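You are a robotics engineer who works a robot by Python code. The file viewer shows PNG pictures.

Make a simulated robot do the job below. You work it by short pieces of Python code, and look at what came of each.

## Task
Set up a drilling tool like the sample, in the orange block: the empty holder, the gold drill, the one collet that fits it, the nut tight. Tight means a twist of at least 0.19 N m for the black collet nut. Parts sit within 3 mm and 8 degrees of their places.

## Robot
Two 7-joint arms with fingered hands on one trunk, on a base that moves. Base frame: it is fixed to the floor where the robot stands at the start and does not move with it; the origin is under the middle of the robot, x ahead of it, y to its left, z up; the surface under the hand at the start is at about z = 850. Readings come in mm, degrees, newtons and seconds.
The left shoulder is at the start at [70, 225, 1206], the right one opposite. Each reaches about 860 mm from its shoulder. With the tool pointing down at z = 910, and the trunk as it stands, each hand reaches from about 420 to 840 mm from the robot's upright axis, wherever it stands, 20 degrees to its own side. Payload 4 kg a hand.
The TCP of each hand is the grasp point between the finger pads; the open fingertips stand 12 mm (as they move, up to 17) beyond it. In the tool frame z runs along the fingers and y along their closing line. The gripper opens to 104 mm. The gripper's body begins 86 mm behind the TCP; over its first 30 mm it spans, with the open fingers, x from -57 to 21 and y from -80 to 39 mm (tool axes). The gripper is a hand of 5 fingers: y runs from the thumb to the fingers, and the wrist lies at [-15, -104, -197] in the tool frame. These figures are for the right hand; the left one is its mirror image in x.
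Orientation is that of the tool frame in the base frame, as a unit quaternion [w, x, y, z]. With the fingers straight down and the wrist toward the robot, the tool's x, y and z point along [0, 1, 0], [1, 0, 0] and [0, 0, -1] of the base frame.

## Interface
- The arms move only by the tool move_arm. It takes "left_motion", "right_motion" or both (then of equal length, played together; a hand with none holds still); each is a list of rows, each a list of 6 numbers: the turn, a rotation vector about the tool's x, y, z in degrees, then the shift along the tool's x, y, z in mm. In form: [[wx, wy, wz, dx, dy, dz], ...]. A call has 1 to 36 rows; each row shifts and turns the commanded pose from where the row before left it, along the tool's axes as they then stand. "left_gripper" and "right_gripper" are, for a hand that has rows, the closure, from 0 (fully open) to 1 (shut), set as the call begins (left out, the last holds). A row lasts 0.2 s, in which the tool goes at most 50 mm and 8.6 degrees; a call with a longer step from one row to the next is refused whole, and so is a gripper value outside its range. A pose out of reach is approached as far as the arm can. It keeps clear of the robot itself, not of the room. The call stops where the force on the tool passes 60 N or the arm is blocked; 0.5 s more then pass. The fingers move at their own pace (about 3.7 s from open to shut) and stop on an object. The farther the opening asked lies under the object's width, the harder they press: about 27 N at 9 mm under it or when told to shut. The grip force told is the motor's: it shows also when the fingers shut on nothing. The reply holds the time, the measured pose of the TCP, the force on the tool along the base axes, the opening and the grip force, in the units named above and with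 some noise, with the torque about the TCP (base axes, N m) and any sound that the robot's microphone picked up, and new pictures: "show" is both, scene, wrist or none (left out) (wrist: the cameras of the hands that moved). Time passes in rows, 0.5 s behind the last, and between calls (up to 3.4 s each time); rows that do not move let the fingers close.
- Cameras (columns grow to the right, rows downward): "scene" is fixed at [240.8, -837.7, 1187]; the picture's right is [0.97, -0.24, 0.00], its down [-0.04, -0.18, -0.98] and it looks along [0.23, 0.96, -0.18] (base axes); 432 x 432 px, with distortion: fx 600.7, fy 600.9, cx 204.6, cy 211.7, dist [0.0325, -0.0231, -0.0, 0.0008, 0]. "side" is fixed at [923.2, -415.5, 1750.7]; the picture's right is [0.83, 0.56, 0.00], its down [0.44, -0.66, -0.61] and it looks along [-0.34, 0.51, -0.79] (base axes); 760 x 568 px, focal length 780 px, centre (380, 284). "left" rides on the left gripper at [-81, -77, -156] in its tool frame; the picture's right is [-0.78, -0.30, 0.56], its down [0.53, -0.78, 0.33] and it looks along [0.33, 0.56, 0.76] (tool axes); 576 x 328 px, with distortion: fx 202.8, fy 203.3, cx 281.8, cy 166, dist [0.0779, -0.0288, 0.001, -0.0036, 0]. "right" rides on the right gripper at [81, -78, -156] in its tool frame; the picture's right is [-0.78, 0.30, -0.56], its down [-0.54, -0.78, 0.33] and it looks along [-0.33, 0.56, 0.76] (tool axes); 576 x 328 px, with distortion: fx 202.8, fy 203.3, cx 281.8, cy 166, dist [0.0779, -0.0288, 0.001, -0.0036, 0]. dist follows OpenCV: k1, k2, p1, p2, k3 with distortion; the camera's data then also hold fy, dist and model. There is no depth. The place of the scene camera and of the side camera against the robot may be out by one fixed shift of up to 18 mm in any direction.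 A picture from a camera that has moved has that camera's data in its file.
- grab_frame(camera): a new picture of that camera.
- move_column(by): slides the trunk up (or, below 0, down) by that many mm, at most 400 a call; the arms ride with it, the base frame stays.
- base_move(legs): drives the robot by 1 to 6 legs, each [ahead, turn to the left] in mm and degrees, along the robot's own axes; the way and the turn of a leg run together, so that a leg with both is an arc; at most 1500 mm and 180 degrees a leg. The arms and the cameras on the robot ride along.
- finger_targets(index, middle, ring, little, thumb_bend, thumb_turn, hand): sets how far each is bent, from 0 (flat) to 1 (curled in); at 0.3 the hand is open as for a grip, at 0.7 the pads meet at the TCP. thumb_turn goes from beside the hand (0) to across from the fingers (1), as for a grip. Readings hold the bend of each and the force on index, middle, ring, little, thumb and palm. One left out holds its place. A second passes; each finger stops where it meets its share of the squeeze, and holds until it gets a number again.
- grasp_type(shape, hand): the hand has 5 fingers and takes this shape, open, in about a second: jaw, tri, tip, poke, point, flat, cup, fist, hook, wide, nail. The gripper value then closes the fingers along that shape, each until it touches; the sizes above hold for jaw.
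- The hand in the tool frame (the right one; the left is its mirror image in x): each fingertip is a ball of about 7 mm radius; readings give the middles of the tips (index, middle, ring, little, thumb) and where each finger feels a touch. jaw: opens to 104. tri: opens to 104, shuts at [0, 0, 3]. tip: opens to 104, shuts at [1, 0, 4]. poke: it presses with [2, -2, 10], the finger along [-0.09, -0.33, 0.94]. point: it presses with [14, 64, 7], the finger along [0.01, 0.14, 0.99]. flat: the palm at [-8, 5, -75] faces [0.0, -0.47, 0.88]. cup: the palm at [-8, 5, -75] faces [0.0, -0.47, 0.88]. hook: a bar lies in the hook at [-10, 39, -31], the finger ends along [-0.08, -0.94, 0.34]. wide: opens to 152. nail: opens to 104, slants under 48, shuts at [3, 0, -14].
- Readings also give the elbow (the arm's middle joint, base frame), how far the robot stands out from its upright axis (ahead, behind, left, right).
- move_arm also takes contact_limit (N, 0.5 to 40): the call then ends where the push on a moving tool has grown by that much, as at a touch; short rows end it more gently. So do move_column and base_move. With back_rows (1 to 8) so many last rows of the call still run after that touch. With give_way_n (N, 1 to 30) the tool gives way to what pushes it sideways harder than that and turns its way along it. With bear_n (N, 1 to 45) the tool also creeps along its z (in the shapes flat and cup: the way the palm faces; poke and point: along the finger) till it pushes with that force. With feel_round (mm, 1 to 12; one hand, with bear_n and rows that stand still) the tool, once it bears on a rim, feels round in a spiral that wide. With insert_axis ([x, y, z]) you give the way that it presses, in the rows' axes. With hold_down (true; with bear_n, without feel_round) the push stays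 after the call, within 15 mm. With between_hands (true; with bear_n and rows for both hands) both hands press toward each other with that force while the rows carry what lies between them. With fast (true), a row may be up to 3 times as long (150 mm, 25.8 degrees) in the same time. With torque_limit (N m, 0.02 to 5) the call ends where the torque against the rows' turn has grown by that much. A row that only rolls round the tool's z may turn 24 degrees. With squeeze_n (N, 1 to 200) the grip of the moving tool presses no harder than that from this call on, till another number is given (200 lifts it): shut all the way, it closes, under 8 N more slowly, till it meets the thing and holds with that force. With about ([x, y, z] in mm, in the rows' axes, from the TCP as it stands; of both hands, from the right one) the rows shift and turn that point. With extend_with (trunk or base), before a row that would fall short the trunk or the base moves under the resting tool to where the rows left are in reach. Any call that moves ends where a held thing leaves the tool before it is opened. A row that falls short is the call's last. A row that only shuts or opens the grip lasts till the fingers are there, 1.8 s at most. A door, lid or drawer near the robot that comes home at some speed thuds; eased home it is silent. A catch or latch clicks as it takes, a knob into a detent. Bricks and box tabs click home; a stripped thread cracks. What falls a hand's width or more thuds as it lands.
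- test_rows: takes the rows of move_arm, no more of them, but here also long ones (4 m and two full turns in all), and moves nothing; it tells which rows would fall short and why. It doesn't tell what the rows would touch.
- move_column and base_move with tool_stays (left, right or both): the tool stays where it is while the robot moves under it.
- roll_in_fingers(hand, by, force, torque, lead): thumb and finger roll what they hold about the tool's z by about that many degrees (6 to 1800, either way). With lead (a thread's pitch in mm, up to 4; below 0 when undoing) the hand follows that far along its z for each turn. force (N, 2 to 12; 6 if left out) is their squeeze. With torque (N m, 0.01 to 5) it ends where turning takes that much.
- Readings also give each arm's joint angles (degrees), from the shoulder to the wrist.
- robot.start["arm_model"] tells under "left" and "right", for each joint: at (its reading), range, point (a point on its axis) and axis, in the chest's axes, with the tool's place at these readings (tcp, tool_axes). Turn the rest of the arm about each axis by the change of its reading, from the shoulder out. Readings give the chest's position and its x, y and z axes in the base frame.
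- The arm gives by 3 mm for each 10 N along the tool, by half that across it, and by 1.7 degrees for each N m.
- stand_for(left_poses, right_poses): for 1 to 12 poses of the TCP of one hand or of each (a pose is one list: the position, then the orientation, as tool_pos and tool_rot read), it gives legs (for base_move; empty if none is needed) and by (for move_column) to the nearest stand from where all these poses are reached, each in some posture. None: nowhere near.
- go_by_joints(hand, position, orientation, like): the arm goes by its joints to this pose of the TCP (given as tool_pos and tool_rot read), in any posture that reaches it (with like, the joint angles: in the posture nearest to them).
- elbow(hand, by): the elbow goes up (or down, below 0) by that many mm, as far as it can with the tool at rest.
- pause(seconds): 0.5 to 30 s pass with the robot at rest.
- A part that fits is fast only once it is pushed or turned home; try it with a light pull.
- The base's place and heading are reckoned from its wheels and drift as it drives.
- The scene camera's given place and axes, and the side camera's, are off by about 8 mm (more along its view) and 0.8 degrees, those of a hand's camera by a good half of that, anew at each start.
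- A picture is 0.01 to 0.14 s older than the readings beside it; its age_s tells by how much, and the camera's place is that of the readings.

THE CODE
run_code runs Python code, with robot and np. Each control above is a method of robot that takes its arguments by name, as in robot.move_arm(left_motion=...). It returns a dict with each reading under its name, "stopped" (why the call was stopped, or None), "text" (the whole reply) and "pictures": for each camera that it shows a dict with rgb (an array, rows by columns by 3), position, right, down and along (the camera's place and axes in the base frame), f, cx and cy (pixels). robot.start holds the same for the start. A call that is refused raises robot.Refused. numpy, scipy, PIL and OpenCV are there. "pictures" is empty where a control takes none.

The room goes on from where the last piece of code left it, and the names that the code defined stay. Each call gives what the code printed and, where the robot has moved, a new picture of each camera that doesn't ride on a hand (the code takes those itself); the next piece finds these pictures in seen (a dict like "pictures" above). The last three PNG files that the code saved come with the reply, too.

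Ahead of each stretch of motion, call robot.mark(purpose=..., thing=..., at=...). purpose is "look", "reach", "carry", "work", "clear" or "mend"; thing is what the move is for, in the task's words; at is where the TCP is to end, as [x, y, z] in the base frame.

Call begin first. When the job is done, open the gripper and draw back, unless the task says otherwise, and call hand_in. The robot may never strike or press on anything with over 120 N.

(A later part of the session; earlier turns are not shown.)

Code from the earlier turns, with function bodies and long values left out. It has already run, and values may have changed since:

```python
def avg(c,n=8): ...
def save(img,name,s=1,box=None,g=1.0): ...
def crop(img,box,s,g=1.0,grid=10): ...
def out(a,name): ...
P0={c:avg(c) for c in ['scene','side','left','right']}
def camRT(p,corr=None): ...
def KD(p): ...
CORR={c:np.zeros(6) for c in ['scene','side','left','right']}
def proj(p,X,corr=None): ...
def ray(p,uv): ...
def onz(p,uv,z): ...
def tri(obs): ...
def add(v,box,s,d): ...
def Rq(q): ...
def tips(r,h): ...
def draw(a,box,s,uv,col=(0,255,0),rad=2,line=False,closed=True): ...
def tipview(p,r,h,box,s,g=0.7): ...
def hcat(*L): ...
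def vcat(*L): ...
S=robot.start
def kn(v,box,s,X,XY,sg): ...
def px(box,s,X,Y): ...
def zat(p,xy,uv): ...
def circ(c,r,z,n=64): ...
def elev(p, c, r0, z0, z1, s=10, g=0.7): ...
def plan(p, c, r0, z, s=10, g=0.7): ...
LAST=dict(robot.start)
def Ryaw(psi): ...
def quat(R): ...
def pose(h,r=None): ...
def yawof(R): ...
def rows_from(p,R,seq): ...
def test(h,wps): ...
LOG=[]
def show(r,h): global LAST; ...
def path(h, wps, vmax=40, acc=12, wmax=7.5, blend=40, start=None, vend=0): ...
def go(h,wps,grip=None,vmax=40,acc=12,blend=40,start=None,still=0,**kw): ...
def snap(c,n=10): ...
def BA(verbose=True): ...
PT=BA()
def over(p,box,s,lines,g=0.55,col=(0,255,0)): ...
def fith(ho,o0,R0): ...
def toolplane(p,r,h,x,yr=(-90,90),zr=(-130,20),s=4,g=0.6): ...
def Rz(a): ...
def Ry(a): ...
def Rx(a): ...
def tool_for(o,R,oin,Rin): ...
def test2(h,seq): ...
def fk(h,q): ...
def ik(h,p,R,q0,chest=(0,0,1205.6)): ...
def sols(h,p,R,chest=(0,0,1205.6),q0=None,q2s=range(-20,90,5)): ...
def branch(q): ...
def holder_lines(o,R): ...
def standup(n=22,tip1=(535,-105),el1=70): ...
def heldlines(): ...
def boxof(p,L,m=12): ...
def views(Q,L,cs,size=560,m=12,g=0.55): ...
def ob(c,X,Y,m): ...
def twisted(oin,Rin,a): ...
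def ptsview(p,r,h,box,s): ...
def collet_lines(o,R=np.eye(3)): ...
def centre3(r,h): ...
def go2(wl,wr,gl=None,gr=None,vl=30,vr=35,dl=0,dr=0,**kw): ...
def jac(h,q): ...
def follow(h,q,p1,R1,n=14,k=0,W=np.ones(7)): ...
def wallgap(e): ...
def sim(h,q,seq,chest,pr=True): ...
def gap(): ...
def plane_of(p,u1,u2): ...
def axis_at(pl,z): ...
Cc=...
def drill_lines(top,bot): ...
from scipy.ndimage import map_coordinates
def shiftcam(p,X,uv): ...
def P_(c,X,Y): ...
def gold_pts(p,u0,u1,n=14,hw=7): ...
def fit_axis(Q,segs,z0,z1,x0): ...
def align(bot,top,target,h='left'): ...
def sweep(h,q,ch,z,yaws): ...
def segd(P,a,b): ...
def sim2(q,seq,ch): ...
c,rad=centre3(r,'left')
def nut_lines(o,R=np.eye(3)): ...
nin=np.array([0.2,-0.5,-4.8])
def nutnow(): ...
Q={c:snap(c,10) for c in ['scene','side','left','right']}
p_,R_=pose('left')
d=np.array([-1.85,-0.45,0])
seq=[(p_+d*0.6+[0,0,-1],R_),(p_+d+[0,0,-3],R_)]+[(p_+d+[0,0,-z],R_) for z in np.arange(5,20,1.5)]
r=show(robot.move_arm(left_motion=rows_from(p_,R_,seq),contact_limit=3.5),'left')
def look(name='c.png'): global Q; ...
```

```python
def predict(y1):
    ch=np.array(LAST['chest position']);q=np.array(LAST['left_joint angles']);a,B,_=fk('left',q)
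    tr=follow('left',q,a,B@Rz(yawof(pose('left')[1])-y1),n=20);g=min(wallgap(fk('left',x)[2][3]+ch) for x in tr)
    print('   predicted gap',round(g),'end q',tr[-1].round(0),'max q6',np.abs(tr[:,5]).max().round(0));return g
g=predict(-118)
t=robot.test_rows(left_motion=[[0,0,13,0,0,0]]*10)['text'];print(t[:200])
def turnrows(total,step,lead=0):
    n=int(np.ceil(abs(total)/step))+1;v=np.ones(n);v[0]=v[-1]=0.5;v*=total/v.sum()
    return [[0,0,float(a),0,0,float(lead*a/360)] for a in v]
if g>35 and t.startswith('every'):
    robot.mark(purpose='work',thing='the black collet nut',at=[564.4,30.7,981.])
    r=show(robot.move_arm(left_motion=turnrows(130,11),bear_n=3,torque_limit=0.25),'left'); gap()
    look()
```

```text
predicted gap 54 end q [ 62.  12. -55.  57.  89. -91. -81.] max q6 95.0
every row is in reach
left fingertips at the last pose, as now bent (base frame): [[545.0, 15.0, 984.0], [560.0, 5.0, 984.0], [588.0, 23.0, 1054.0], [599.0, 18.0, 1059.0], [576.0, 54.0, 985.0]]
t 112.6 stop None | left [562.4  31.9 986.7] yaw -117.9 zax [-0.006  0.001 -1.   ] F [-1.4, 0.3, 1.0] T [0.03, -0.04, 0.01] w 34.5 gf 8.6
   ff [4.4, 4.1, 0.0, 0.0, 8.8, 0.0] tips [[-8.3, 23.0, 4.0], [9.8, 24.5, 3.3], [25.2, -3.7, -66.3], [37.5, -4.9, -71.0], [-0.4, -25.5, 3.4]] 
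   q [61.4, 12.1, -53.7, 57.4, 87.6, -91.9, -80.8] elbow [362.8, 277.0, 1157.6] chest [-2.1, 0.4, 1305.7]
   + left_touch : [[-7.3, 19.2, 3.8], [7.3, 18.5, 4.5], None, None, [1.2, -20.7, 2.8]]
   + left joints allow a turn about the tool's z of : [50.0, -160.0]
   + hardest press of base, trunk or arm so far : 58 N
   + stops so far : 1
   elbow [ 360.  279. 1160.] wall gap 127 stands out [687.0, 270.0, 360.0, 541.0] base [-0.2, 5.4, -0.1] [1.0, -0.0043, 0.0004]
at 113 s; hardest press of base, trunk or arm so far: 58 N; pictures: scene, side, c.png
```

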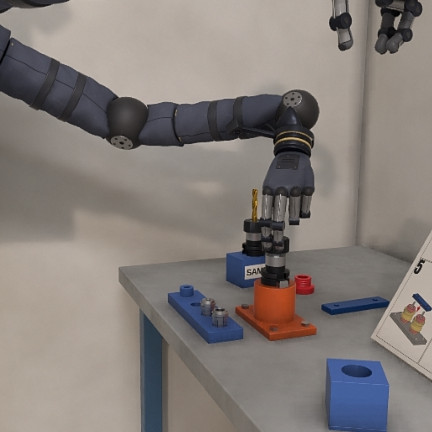

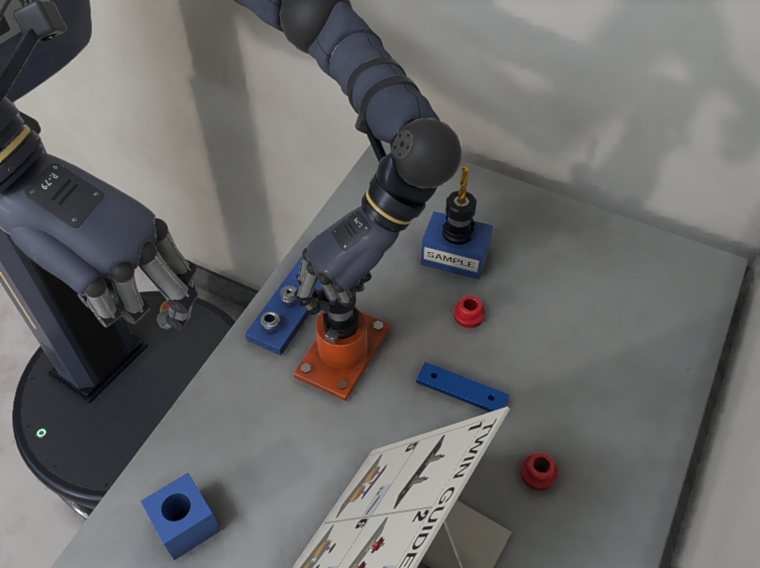

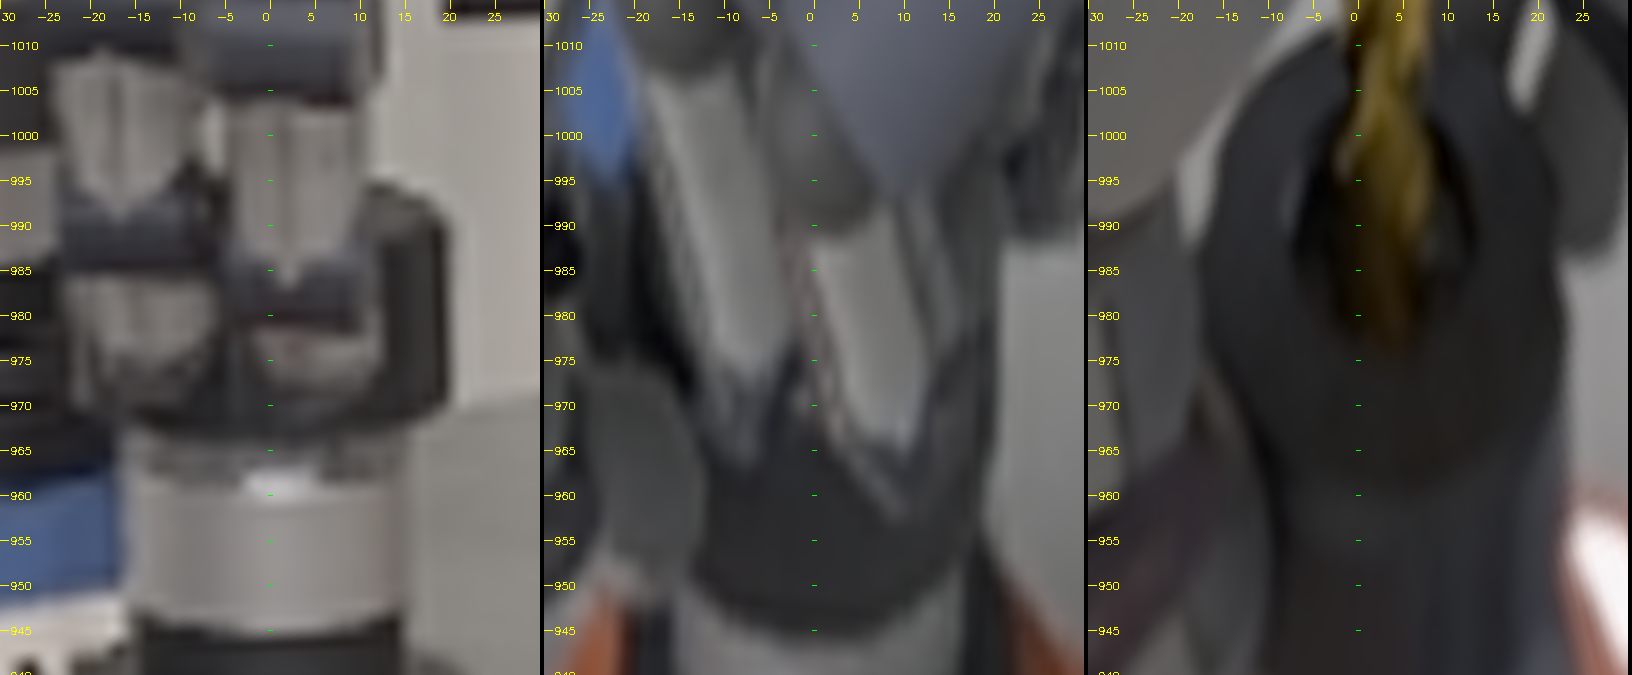

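```python
def edge_z(p,c,z0,z1,rising):
    t=camRT(p,CORR['scene'])[1]; d=np.array(c[:2])-t[:2]; d/=np.linalg.norm(d); e=np.array([d[1],-d[0]])
    z=np.arange(z0,z1,0.1);g=p['rgb'].mean(2);prof=0
    for u in (-9,-8,-7,6,7,8):
        m=proj(p,np.c_[np.full(len(z),c[0]+u*e[0]),np.full(len(z),c[1]+u*e[1]),z]);prof=prof+map_coordinates(g,[m[:,1],m[:,0]],order=3)
    dd=np.gradient(prof)*(1 if rising else -1);w=np.clip(dd-0.5*dd.max(),0,None);return (w@z)/w.sum()
def nutz():
    p=snap('scene',3); return round(edge_z(p,Cc,955,972,False)-edge_z(p,Cc,940,950,True),2)
print('sample',edge_z(P0['scene'],PT['stip'],944,958,False)-edge_z(P0['scene'],PT['stip'],929,940,True),'now',nutz())
TURNED=130
def stroke(sq=12,g=0.73,tl=0.15,total=130,step=12):
    global TURNED
    back=12-yawof(pose('left')[1])
    if predict(12)<30: return 'elbow'
    r=show(robot.move_arm(left_motion=[[0]*6]+turnrows(-back,16),left_gripper=0.56),'left')
    if r['stopped']: return r['stopped']
    print('   nut height',nutz())
    p_,R_=pose('left')
    if np.linalg.norm(p_[:2]-[564.4,30.7])>2.5 or predict(12-total)<30: return 'check'
    r=show(robot.move_arm(left_motion=[[0]*6]+turnrows(total,step),left_gripper=g,squeeze_n=sq,bear_n=3,torque_limit=tl),'left')
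    TURNED+=12-yawof(pose('left')[1]); print('   turned',round(TURNED),'nut height',nutz())
    return r['stopped']
def show(r,h):
    LAST.update({k:v for k,v in r.items() if k!='pictures'}); LOG.append({k:v for k,v in r.items() if k!='pictures'})
    p,R=pose(h,r)
    print('t',r.get('t'),'stop',r['stopped'],'|',p,'yaw %.1f'%yawof(R),'zax',R[:2,2].round(3),'F',r[h+'_ft_force'],'T',r[h+'_torque'],'w',r[h+'_grip_width'],'ff',r[h+'_finger forces'])
    for k in r:
        if k not in S and k!='pictures' and not any(s in k for s in('joints allow','so far','stopped in')): print('   +',k,':',r[k])
    return r
for i in range(2):
    s=stroke()
    if s: print(s);break
look()
```

```text
sample 15.482705289293676 now 15.64
   predicted gap 51 end q [ 44.  11. -53.  97.   8. -99.  63.] max q6 99.0
t 115.8 stop None | [565.2  31.6 986.6] yaw 12.0 zax [-0.003 -0.007] F [-0.3, -1.3, -0.7] T [0.02, -0.01, 0.02] w 44.9 ff [0.0, 0.0, 0.0, 0.0, 0.1, 0.0]
   nut height 15.54
   predicted gap 50 end q [ 62.  13. -56.  58.  90. -90. -81.] max q6 95.0
t 119.8 stop None | [564.2  31.9 985.2] yaw -118.2 zax [ 0. -0.] F [0.9, -0.1, 2.7] T [0.0, 0.0, 0.04] w 33.6 ff [5.5, 6.1, 0.0, 0.1, 12.1, 0.0]
   + left_touch : [[-6.6, 20.4, 3.9], [7.3, 19.9, 4.3], None, None, [-0.6, -19.7, 2.7]]
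   turned 260 nut height 15.6
   predicted gap 49 end q [ 43.  11. -53.  97.   8. -98.  63.] max q6 98.0
t 123.3 stop None | [563.8  31.4 984.9] yaw 12.3 zax [-0.001 -0.004] F [0.9, 0.4, 0.2] T [0.0, 0.01, -0.01] w 45.5 ff [0.1, 0.0, 0.0, 0.1, 0.0, 0.0]
   nut height 15.52
   predicted gap 48 end q [ 62.  13. -57.  58.  90. -90. -81.] max q6 95.0
t 127.3 stop None | [563.8  31.7 981.8] yaw -118.0 zax [-0.002 -0.001] F [-0.2, 2.3, 3.1] T [0.01, 0.0, 0.04] w 34.5 ff [5.5, 5.9, 0.0, 0.0, 12.2, 0.1]
   + left_touch : [[-8.2, 18.8, 4.5], [6.6, 19.1, 3.7], None, None, [-0.4, -20.6, 3.3]]
   turned 390 nut height 15.51
at 127 s; hardest press of base, trunk or arm so far: 58 N; pictures: scene, side, c.png
```

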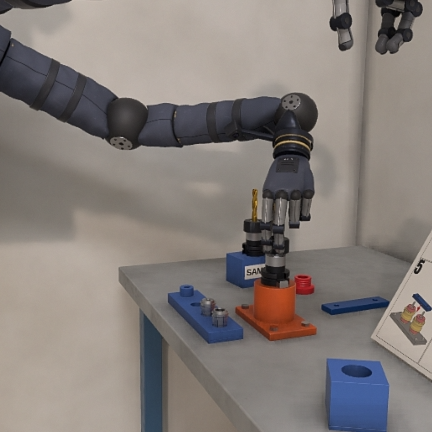

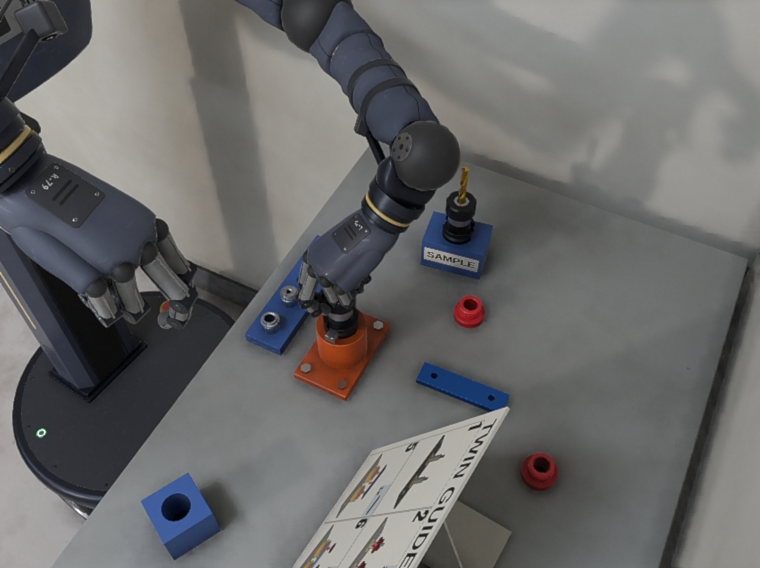

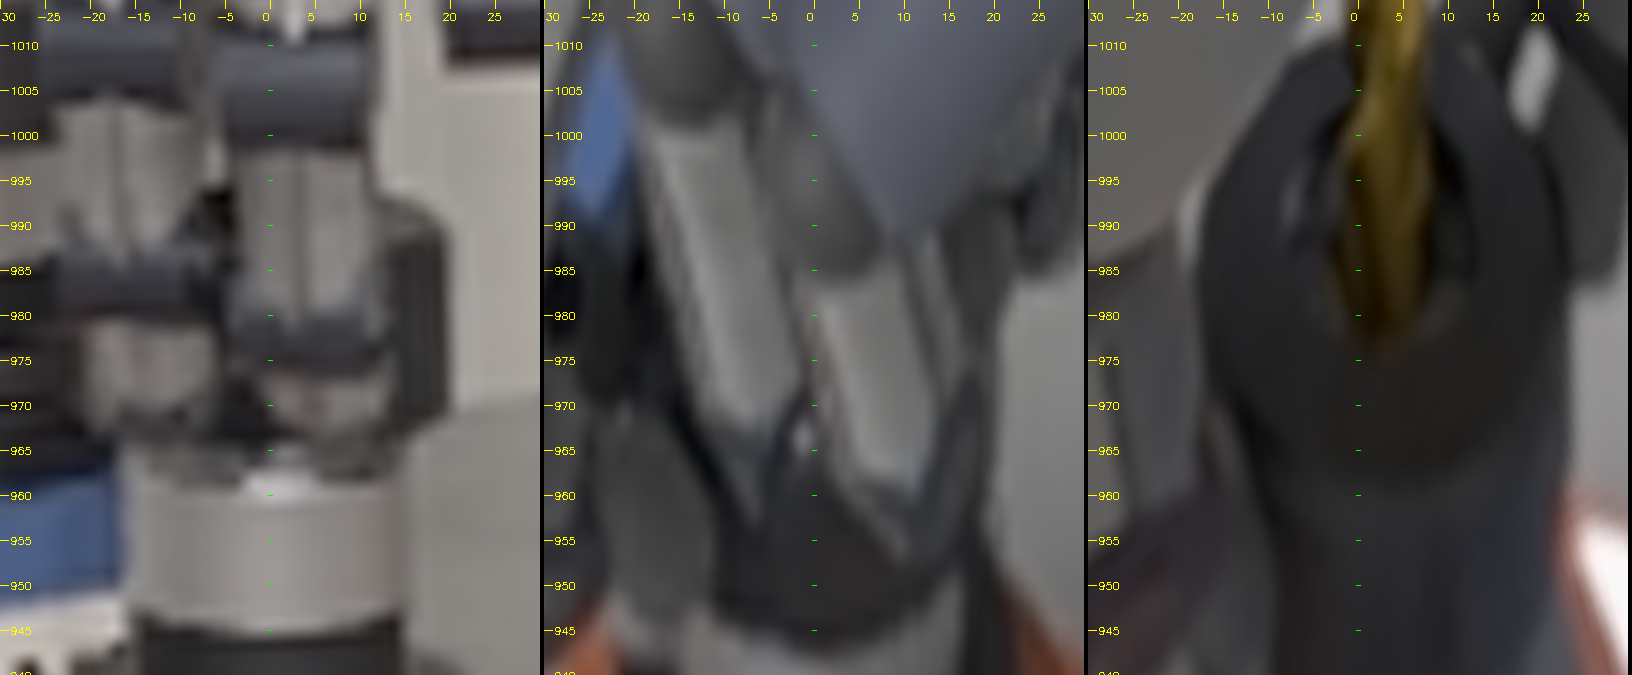

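```python
def prof(p,c,z,us):
    t=camRT(p,CORR['scene'])[1]; d=np.array(c[:2])-t[:2]; d/=np.linalg.norm(d); e=np.array([d[1],-d[0]]);g=p['rgb'].mean(2);o=[]
    for u in us:
        m=proj(p,np.c_[np.full(len(z),c[0]+u*e[0]),np.full(len(z),c[1]+u*e[1]),z]);o.append(map_coordinates(g,[m[:,1],m[:,0]],order=1))
    return np.mean(o,0)
def nutz(p=None,c=Cc,z0=952):
    p=p or snap('scene',3); z=np.arange(z0,z0+22,0.05); v=prof(p,c,z,range(-4,5)); return round(z[np.argmax(v<72)]-edge_z(p,c,z0-12,z0-2,True),2)
def windback(zt):
    p_,R_=pose('left'); back=12-yawof(R_)
    if predict(12)<30: return 'elbow'
    rows=turnrows(-back,16); 
    for w in rows: w[5]=float((p_[2]-zt)*w[2]/-back)
    return show(robot.move_arm(left_motion=[[0]*6]+rows,left_gripper=0.56),'left')['stopped']
print(windback(985))
print('sample',nutz(P0['scene'],PT['stip'],941),'now',nutz())
look()
```

```text
predicted gap 48 end q [ 44.  11. -54.  97.   9. -98.  63.] max q6 98.0
t 130.6 stop None | [563.1  30.3 984.5] yaw 12.2 zax [-0.004 -0.002] F [0.1, 0.4, -0.4] T [-0.05, 0.0, -0.02] w 45.7 ff [0.0, 0.1, 0.0, 0.0, 0.0, 0.0]
None
sample 13.7 now 18.04
at 131 s; hardest press of base, trunk or arm so far: 58 N; pictures: scene, side, c.png
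```

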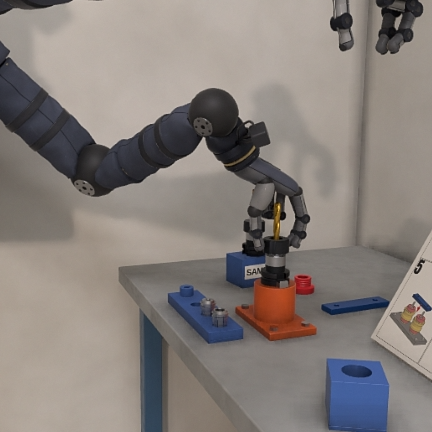

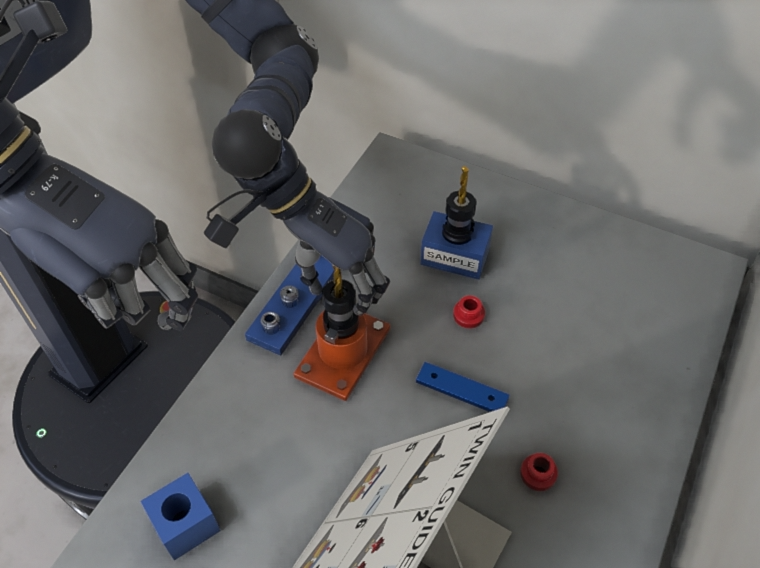

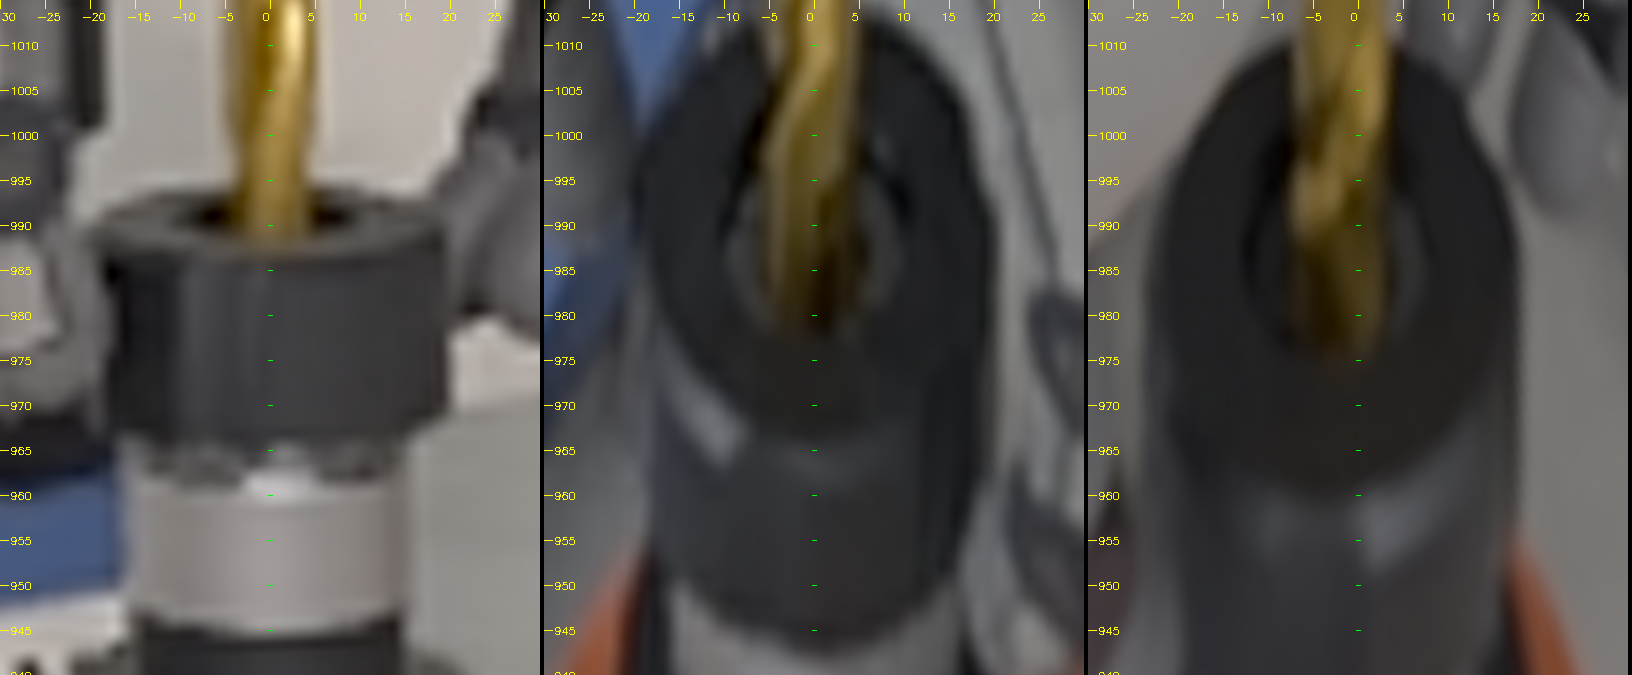

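```python
def nuttop(p=None,c=Cc,z0=1003):
    p=p or snap('scene',3); z=np.arange(z0,z0-22,-0.05); v=prof(p,c,z,[-10,-9,-8,8,9,10]); th=(v[:60].mean()+90)/2; return round(z[np.argmax(v<th)]-3.0,2)
print('top now',nuttop())
def turn(total=144,step=13,sq=16,g=0.76,tl=0.14,lead=1.8):
    global TURNED
    p_,R_=pose('left');y0=yawof(R_)
    if np.linalg.norm(p_[:2]-[564.2,30.9])>2.5 or predict(y0-total)<30: return 'check'
    r=show(robot.move_arm(left_motion=[[0]*6]+turnrows(total,step,lead),left_gripper=g,squeeze_n=sq,torque_limit=tl),'left')
    TURNED+=y0-yawof(pose('left')[1]); return r['stopped']
zt=985
for i in range(3):
    s=turn()
    if s: print(s);break
    zt-=0.6
    s=windback(zt)
    if s: print(s);break
    print('== turned',round(TURNED),'top',nuttop())
look()
```

```text
top now 991.75
   predicted gap 48 end q [ 66.   8. -59.  47.  92. -97. -96.] max q6 97.0
t 134.5 stop None | [564.2  31.9 983. ] yaw -131.7 zax [-0.004  0.001] F [-0.5, 2.7, -0.2] T [0.02, -0.05, 0.05] w 32.8 ff [8.3, 6.8, 0.1, 0.0, 15.8, 0.0]
   + left_touch : [[-8.0, 18.8, 4.4], [7.8, 18.6, 4.5], None, None, [0.7, -21.4, 2.4]]
   predicted gap 45 end q [ 45.  12. -55.  97.  10. -98.  64.] max q6 98.0
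t 138.0 stop None | [563.9  29.5 985.6] yaw 11.9 zax [-0.004 -0.002] F [-0.7, -0.1, 0.2] T [-0.01, 0.0, -0.01] w 45.5 ff [0.0, 0.0, 0.0, 0.0, 0.0, 0.0]
== turned 534 top 991.0
   predicted gap 44 end q [ 67.   8. -62.  47.  94. -97. -96.] max q6 97.0
t 141.8 stop None | [564.5  29.7 983.6] yaw -132.3 zax [-0.003 -0.001] F [3.8, 2.5, 0.7] T [0.02, -0.06, 0.01] w 33.5 ff [7.2, 6.6, 0.0, 0.0, 16.8, 0.1]
   + left_touch : [[-7.6, 19.9, 3.5], [7.3, 18.2, 3.9], None, None, [-2.1, -20.5, 2.9]]
   predicted gap 44 end q [ 46.  13. -56.  97.  11. -98.  66.] max q6 98.0
t 145.4 stop None | [563.4  31.4 984.1] yaw 12.0 zax [-0.     0.003] F [0.4, 0.5, -0.5] T [-0.04, 0.01, -0.03] w 45.3 ff [0.0, 0.0, 0.1, 0.0, 0.0, 0.0]
== turned 678 top 990.4
   predicted gap 40 end q [ 67.   9. -63.  48.  95. -96. -96.] max q6 96.0
t 149.0 stop None | [564.1  29.6 983.7] yaw -132.1 zax [-0.004 -0.005] F [-0.5, 2.0, 0.6] T [0.07, -0.03, 0.07] w 32.7 ff [7.8, 8.5, 0.0, 0.0, 15.1, 0.0]
   + left_touch : [[-5.6, 19.5, 4.1], [6.2, 19.8, 3.9], None, None, [0.7, -19.7, 3.5]]
   predicted gap 39 end q [ 47.  14. -58.  97.  13. -97.  68.] max q6 97.0
t 152.7 stop None | [565.4  31.  981.6] yaw 12.3 zax [-0.004 -0.002] F [1.3, -0.1, 1.3] T [-0.01, 0.02, -0.01] w 45.2 ff [0.0, 0.0, 0.0, 0.0, 0.1, 0.1]
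== turned 822 top 989.75
at 153 s; hardest press of base, trunk or arm so far: 58 N; pictures: scene, side, c.png
```

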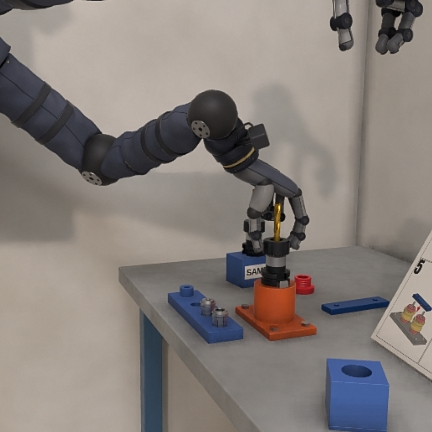

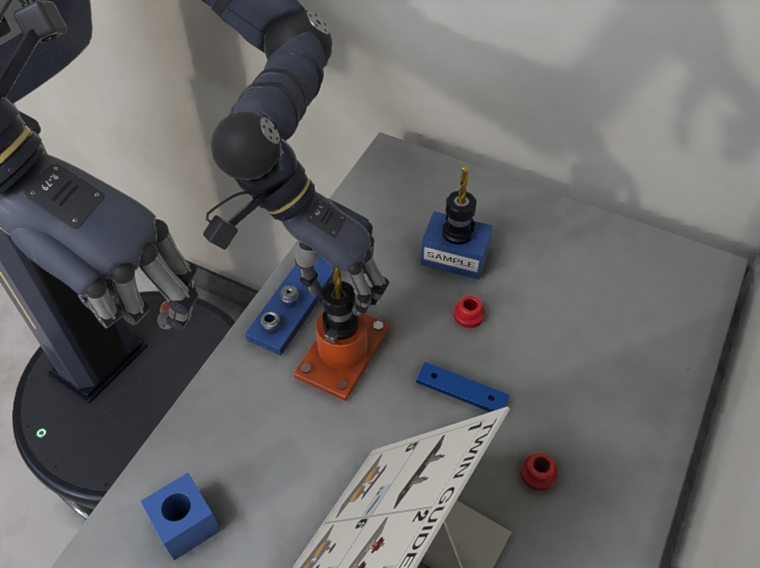

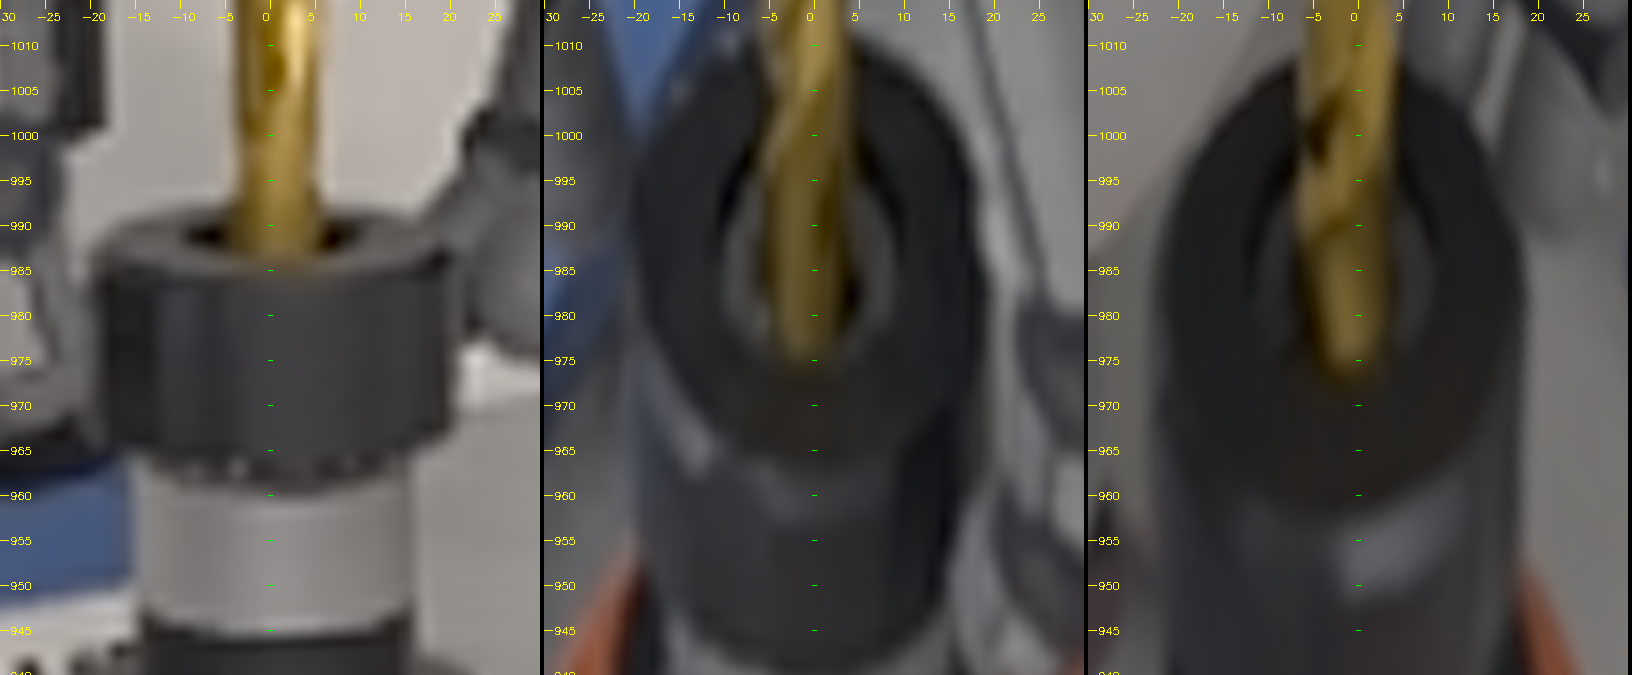

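```python
r=show(robot.elbow(hand='left',by=-15),'left'); gap()
def windback():
    p_,R_=pose('left'); back=12-yawof(R_)
    if predict(12)<28: return 'elbow'
    return show(robot.move_arm(left_motion=[[0]*6]+turnrows(-back,16,1.5),left_gripper=0.56),'left')['stopped']
last=nuttop()
for i in range(7):
    s=turn(lead=1.5)
    if s: print(s);break
    if LAST['left_torque'][2]>0.13: print('torque up');break
    s=windback()
    if s: print(s);break
    z=nuttop(); print('== turned',round(TURNED),'top',z)
    if last-z<0.2: print('no advance');break
    last=z
look()
```

```text
t 153.4 stop None | [565.4  30.8 981.5] yaw 12.2 zax [-0.007 -0.002] F [0.8, 0.1, -0.4] T [0.01, 0.0, 0.01] w 45.2 ff [0.0, 0.0, 0.1, 0.1, 0.0, 0.1]
   elbow [ 305.  275. 1080.] wall gap 124 stands out [635.0, 270.0, 345.0, 541.0] base [-0.2, 5.4, -0.2] [1.0, -0.0045, 0.0]
   predicted gap 46 end q [ 66.   8. -61.  47.  93. -97. -96.] max q6 97.0
t 157.2 stop None | [564.4  30.1 980.7] yaw -131.6 zax [-0.01  -0.003] F [3.2, -1.3, 0.8] T [0.02, -0.04, 0.07] w 33.1 ff [6.3, 8.7, 0.0, 0.0, 14.7, 0.0]
   + left_touch : [[-7.1, 19.8, 4.2], [5.7, 20.4, 3.5], None, None, [0.6, -20.5, 2.8]]
   predicted gap 47 end q [ 45.  12. -55.  96.  10. -97.  65.] max q6 97.0
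t 160.7 stop None | [563.9  31.1 981.6] yaw 12.0 zax [ 0.002 -0.007] F [0.5, -0.4, -0.7] T [-0.05, -0.01, -0.02] w 45.5 ff [0.0, 0.2, 0.0, 0.1, 0.0, 0.0]
== turned 966 top 989.1
   predicted gap 40 end q [ 67.   9. -63.  48.  95. -96. -97.] max q6 96.0
t 164.9 stop None | [564.2  31.3 979.9] yaw -132.7 zax [-0.005 -0.002] F [2.9, 0.0, -0.6] T [0.0, -0.02, 0.03] w 33.3 ff [6.5, 7.4, 0.0, 0.0, 15.6, 0.0]
   + left_touch : [[-7.3, 19.7, 4.5], [9.5, 18.8, 4.6], None, None, [1.1, -20.6, 3.2]]
   predicted gap 42 end q [ 47.  13. -58.  96.  13. -97.  68.] max q6 97.0
t 168.7 stop None | [564.1  31.9 981. ] yaw 12.8 zax [0.001 0.002] F [0.3, -0.5, -0.1] T [-0.01, -0.04, 0.0] w 44.7 ff [0.0, 0.1, 0.0, 0.0, 0.1, 0.0]
== turned 1111 top 988.6
   predicted gap 36 end q [ 68.   9. -64.  48.  96. -94. -96.] max q6 95.0
t 172.6 stop None | [563.9  30.5 979.8] yaw -131.5 zax [-0.01  -0.005] F [4.8, -1.7, -0.7] T [0.01, -0.06, 0.03] w 32.3 ff [8.3, 7.7, 0.0, 0.0, 16.6, 0.0]
   + left_touch : [[-7.3, 18.7, 4.5], [8.1, 19.6, 4.6], None, None, [0.0, -20.9, 3.2]]
   predicted gap 37 end q [ 49.  14. -60.  96.  15. -96.  70.] max q6 96.0
t 176.1 stop None | [564.2  31.1 982. ] yaw 11.9 zax [-0.003 -0.003] F [0.3, -0.5, 0.0] T [0.06, 0.04, 0.03] w 45.4 ff [0.0, 0.0, 0.0, 0.0, 0.0, 0.0]
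== turned 1255 top 988.15
   predicted gap 33 end q [ 68.   9. -66.  47.  98. -95. -97.] max q6 95.0
t 180.0 stop None | [565.2  30.3 980.9] yaw -132.2 zax [-0.006 -0.004] F [3.7, -2.0, 0.0] T [-0.02, -0.01, 0.04] w 33.0 ff [7.9, 7.7, 0.0, 0.0, 15.6, 0.0]
   + left_touch : [[-8.5, 19.8, 4.3], [7.2, 19.6, 3.3], None, None, [-0.1, -19.8, 2.7]]
   predicted gap 34 end q [ 50.  15. -62.  97.  16. -96.  71.] max q6 96.0
t 183.6 stop None | [564.3  28.5 981.4] yaw 12.2 zax [-0.007 -0.002] F [0.1, 0.1, -0.6] T [0.01, 0.01, 0.0] w 46.0 ff [0.0, 0.0, 0.1, 0.0, 0.1, 0.0]
== turned 1399 top 987.6
   predicted gap 31 end q [ 69.   9. -68.  47.  99. -94. -97.] max q6 94.0
t 185.8 stop stopped in row 7 (left hand): the torque grew by the amount asked; the commanded pose is now the measured one | [563.6  29.  979.8] yaw -32.6 zax [-0.01   0.006] F [-0.9, -0.4, 0.6] T [0.0, -0.06, 0.04] w 34.1 ff [6.6, 8.9, 0.0, 0.1, 15.1, 0.1]
   + left_touch : [[-7.5, 20.5, 2.8], [8.1, 20.5, 3.9], None, None, [-0.7, -18.7, 3.0]]
stopped in row 7 (left hand): the torque grew by the amount asked; the commanded pose is now the measured one
at 186 s; hardest press of base, trunk or arm so far: 58 N; pictures: scene, side, c.png
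```

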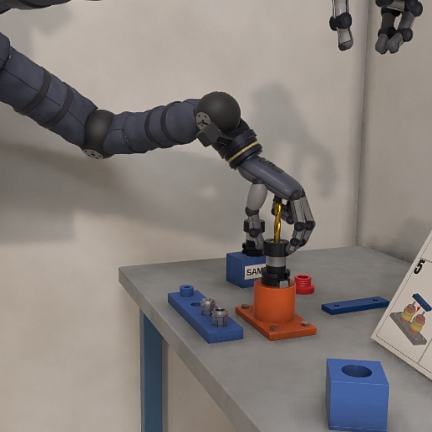

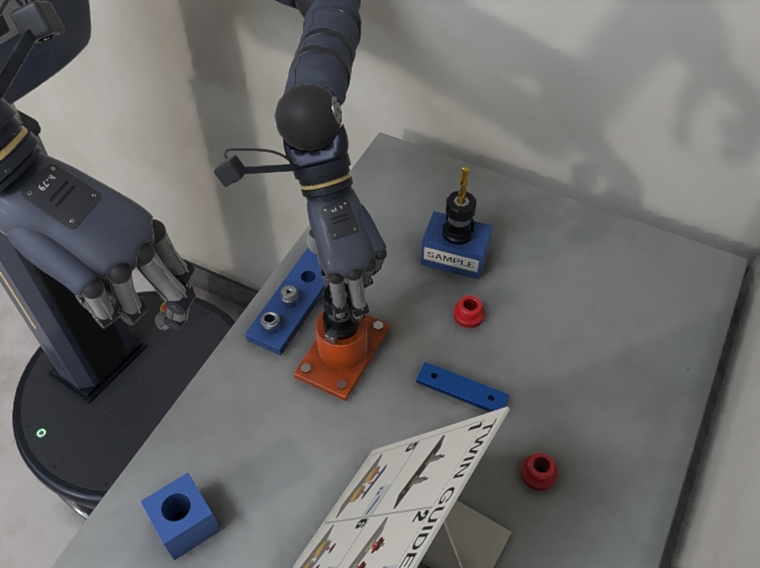

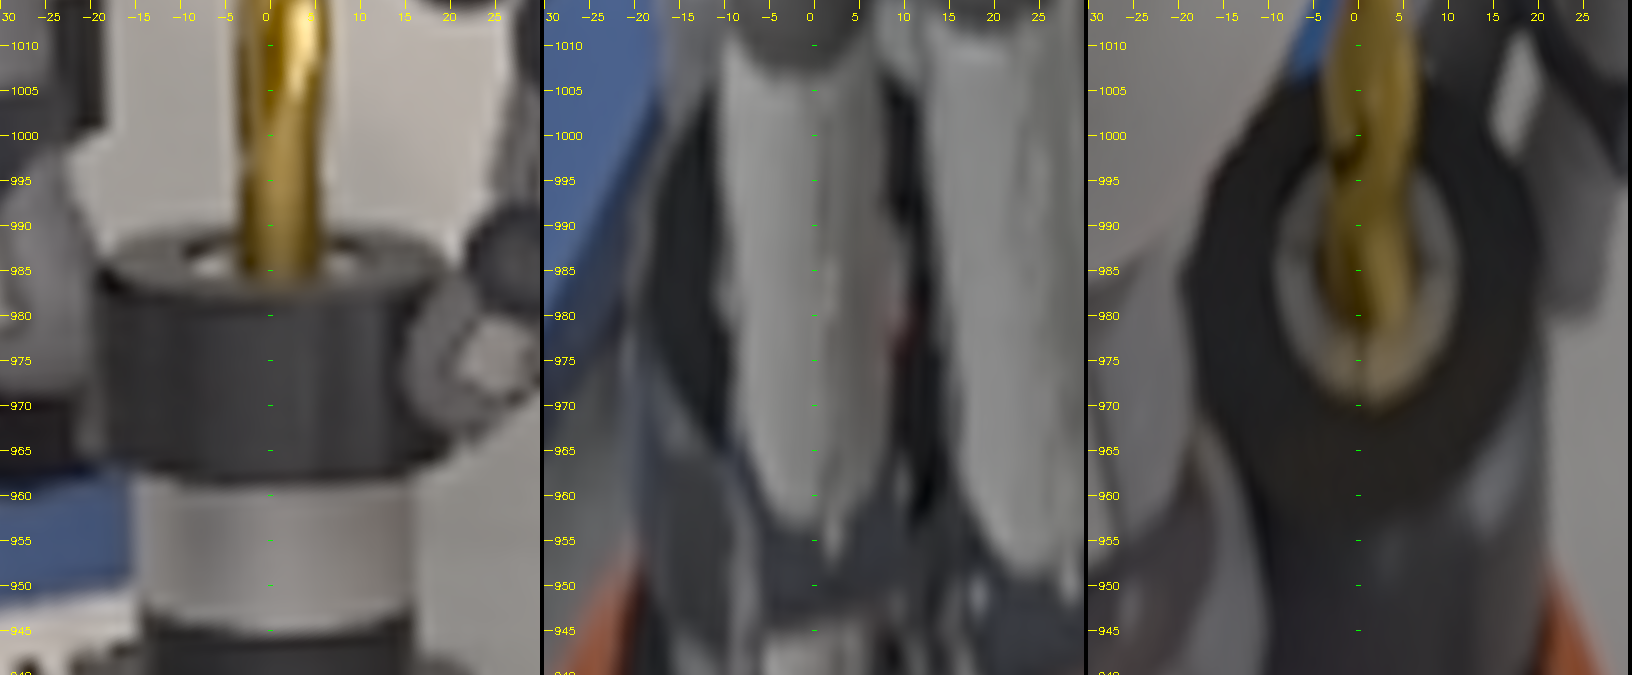

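```python
gap(); predict(-90)
tq=0.04
for i in range(8):
    n=5 if tq<0.15 else 3
    r=show(robot.move_arm(left_motion=([[0]*6] if i==0 else [])+[[0,0,1.6,0,0,0]]*n,squeeze_n=26,torque_limit=float(max(0.1,0.36-tq)),**({'left_gripper':0.82} if i==0 else {})),'left')
    tq=r['left_torque'][2]
    if r['stopped'] or tq>=0.29: break
gap(); print(r['left_fingertips'])
look()
```

```text
elbow [ 317.  359. 1135.] wall gap 41 stands out [635.0, 270.0, 434.0, 542.0] base [-0.2, 5.4, -0.2] [1.0, -0.0048, 0.0007]
   predicted gap 33 end q [ 61.  23. -65.  74.  89. -70. -50.] max q6 70.0
t 187.4 stop None | [563.4  30.5 980.6] yaw -39.9 zax [-0.01  -0.002] F [-1.9, -1.7, 0.6] T [-0.03, 0.01, 0.22] w 31.2 ff [11.4, 12.9, 0.0, 0.0, 26.5, 0.0]
   + left_touch : [[-7.0, 19.5, 3.7], [9.9, 19.8, 2.7], None, None, [-2.3, -18.9, 2.8]]
t 188.4 stop None | [563.7  30.7 980.6] yaw -44.7 zax [-0.011 -0.   ] F [-4.7, -2.0, 0.9] T [0.0, -0.02, 0.38] w 30.8 ff [11.4, 12.9, 0.0, 0.0, 27.4, 0.1]
   + left_touch : [[-6.7, 20.2, 4.3], [9.0, 17.9, 3.3], None, None, [-3.2, -20.5, 3.5]]
   elbow [ 318.  367. 1143.] wall gap 33 stands out [635.0, 270.0, 443.0, 541.0] base [-0.2, 5.4, -0.2] [1.0, -0.0046, 0.0005]
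[[-7.7, 24.6, 4.1], [9.5, 23.9, 3.5], [25.3, -4.4, -65.5], [37.5, -6.6, -70.2], [-3.8, -24.4, 3.8]]
at 188 s; hardest press of base, trunk or arm so far: 58 N; pictures: scene, side, c.png
```

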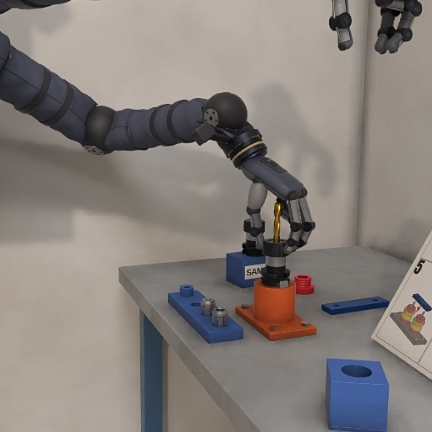

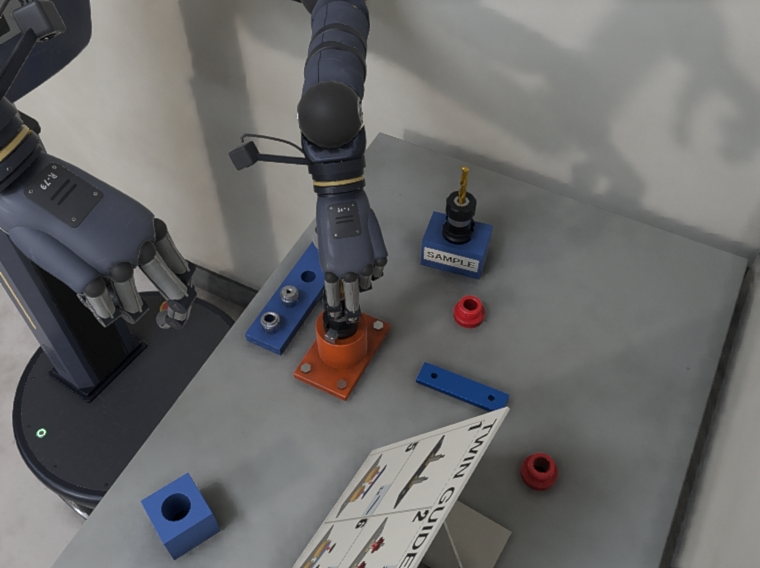

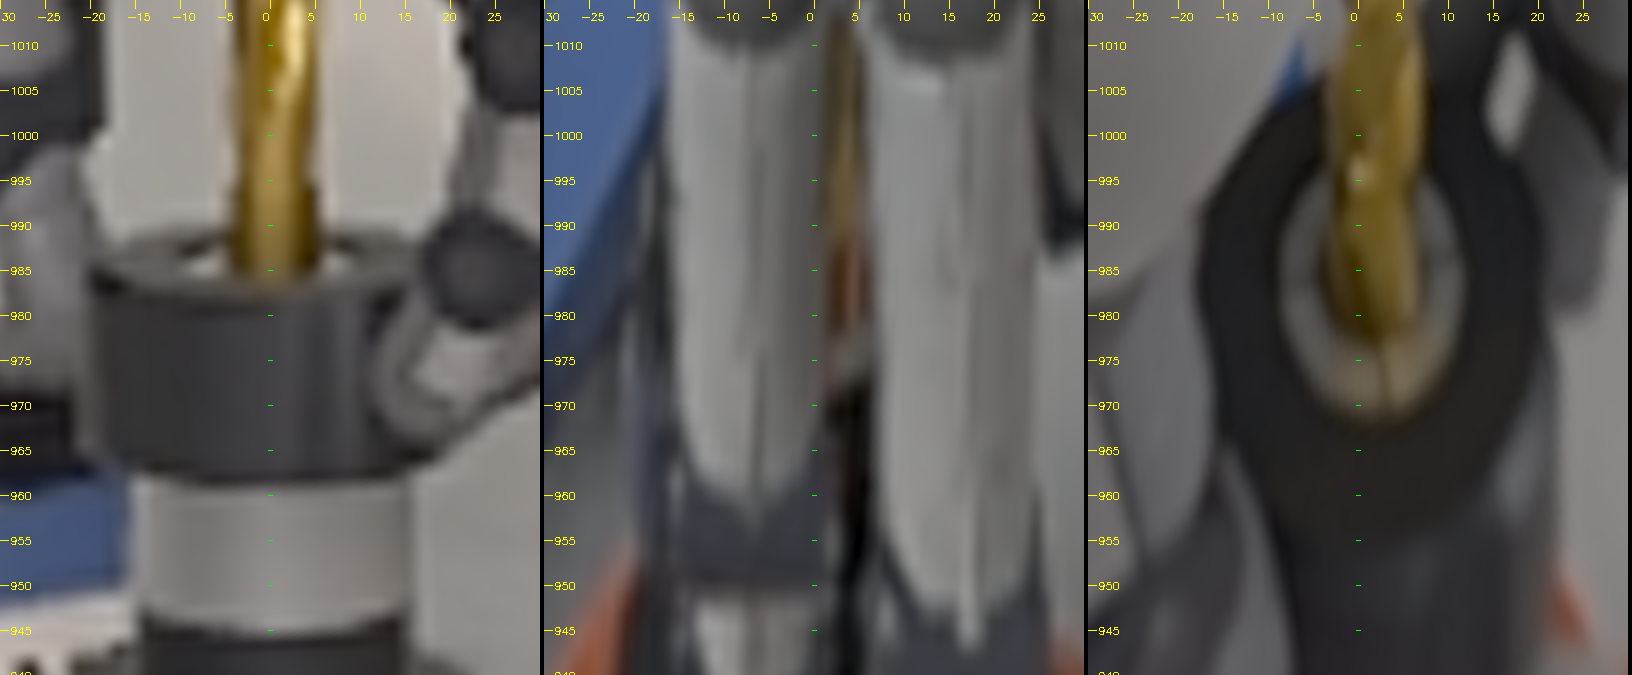

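```python
p_,R_=pose('left'); ch=np.array(LAST['chest position'])
wp=[(p_+[0,0,100],R_),((575,40,1150),Ryaw(-40))]
sim('left',LAST['left_joint angles'],wp,[ch]*2)
robot.mark(purpose='clear',thing='the black collet nut',at=[575.,40.,1150.])
r=show(robot.move_arm(left_motion=[[0]*6],left_gripper=0.45),'left')
r=show(robot.elbow(hand='left',by=-35),'left'); g=gap()
sim('left',LAST['left_joint angles'],wp,[ch]*2)
if g>50:
    r=go('left',wp,vmax=26,acc=8,blend=15); gap()
Q={c:snap(c,12) for c in ['scene','side','left','right']}
out(hcat(elev(Q['scene'],Cc,34,906,1061,7),elev(Q['scene'],PT['stip'],34,895,1050,7)),'a.png')
out(hcat(crop(Q['side']['rgb'],(295,245,395,400),5,0.6),crop(Q['right']['rgb'],(50,105,160,220),6,0.6)),'b.png')
out(crop(Q['left']['rgb'],(270,160,420,290),7,0.6),'c.png')
```

```text
[ 564.   31. 1081.] [ 65.  28. -61.  98.  60. -73.  16.] elbow [ 343.  365. 1187.] min gap 33.0 max q6 73.0 q4 98.0
   [ 575   40 1150] [ 72.  27. -58.  98.  62. -80.  21.] elbow [ 357.  361. 1222.] min gap 38.0 max q6 80.0 q4 98.0
t 190.3 stop None | [564.3  31.5 978.4] yaw -44.7 zax [-0.011 -0.   ] F [-0.8, -0.5, 0.5] T [0.0, 0.01, 0.04] w 58.0 ff [0.1, 0.0, 0.0, 0.0, 0.0, 0.0]
   + left_mean force : [-0.62, -1.03, -0.03]
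   + right_mean force : [-0.04, 0.23, -0.18]
t 191.0 stop None | [564.2  31.2 978.2] yaw -45.2 zax [-0.012 -0.003] F [-0.9, 0.1, 0.1] T [-0.01, -0.02, 0.0] w 58.0 ff [0.1, 0.1, 0.0, 0.0, 0.1, 0.0]
   elbow [ 306.  351. 1113.] wall gap 48 stands out [636.0, 270.0, 429.0, 541.0] base [-0.2, 5.4, -0.2] [1.0, -0.0045, -0.0001]
   [ 564.   31. 1081.] [ 59.  24. -52.  98.  55. -79.  12.] elbow [ 336.  346. 1155.] min gap 48.0 max q6 79.0 q4 98.0
   [ 575   40 1150] [ 66.  23. -49.  98.  57. -87.  17.] elbow [ 355.  341. 1190.] min gap 57.0 max q6 87.0 q4 98.0
at 191 s; hardest press of base, trunk or arm so far: 58 N; pictures: scene, side, a.png, b.png, c.png
```

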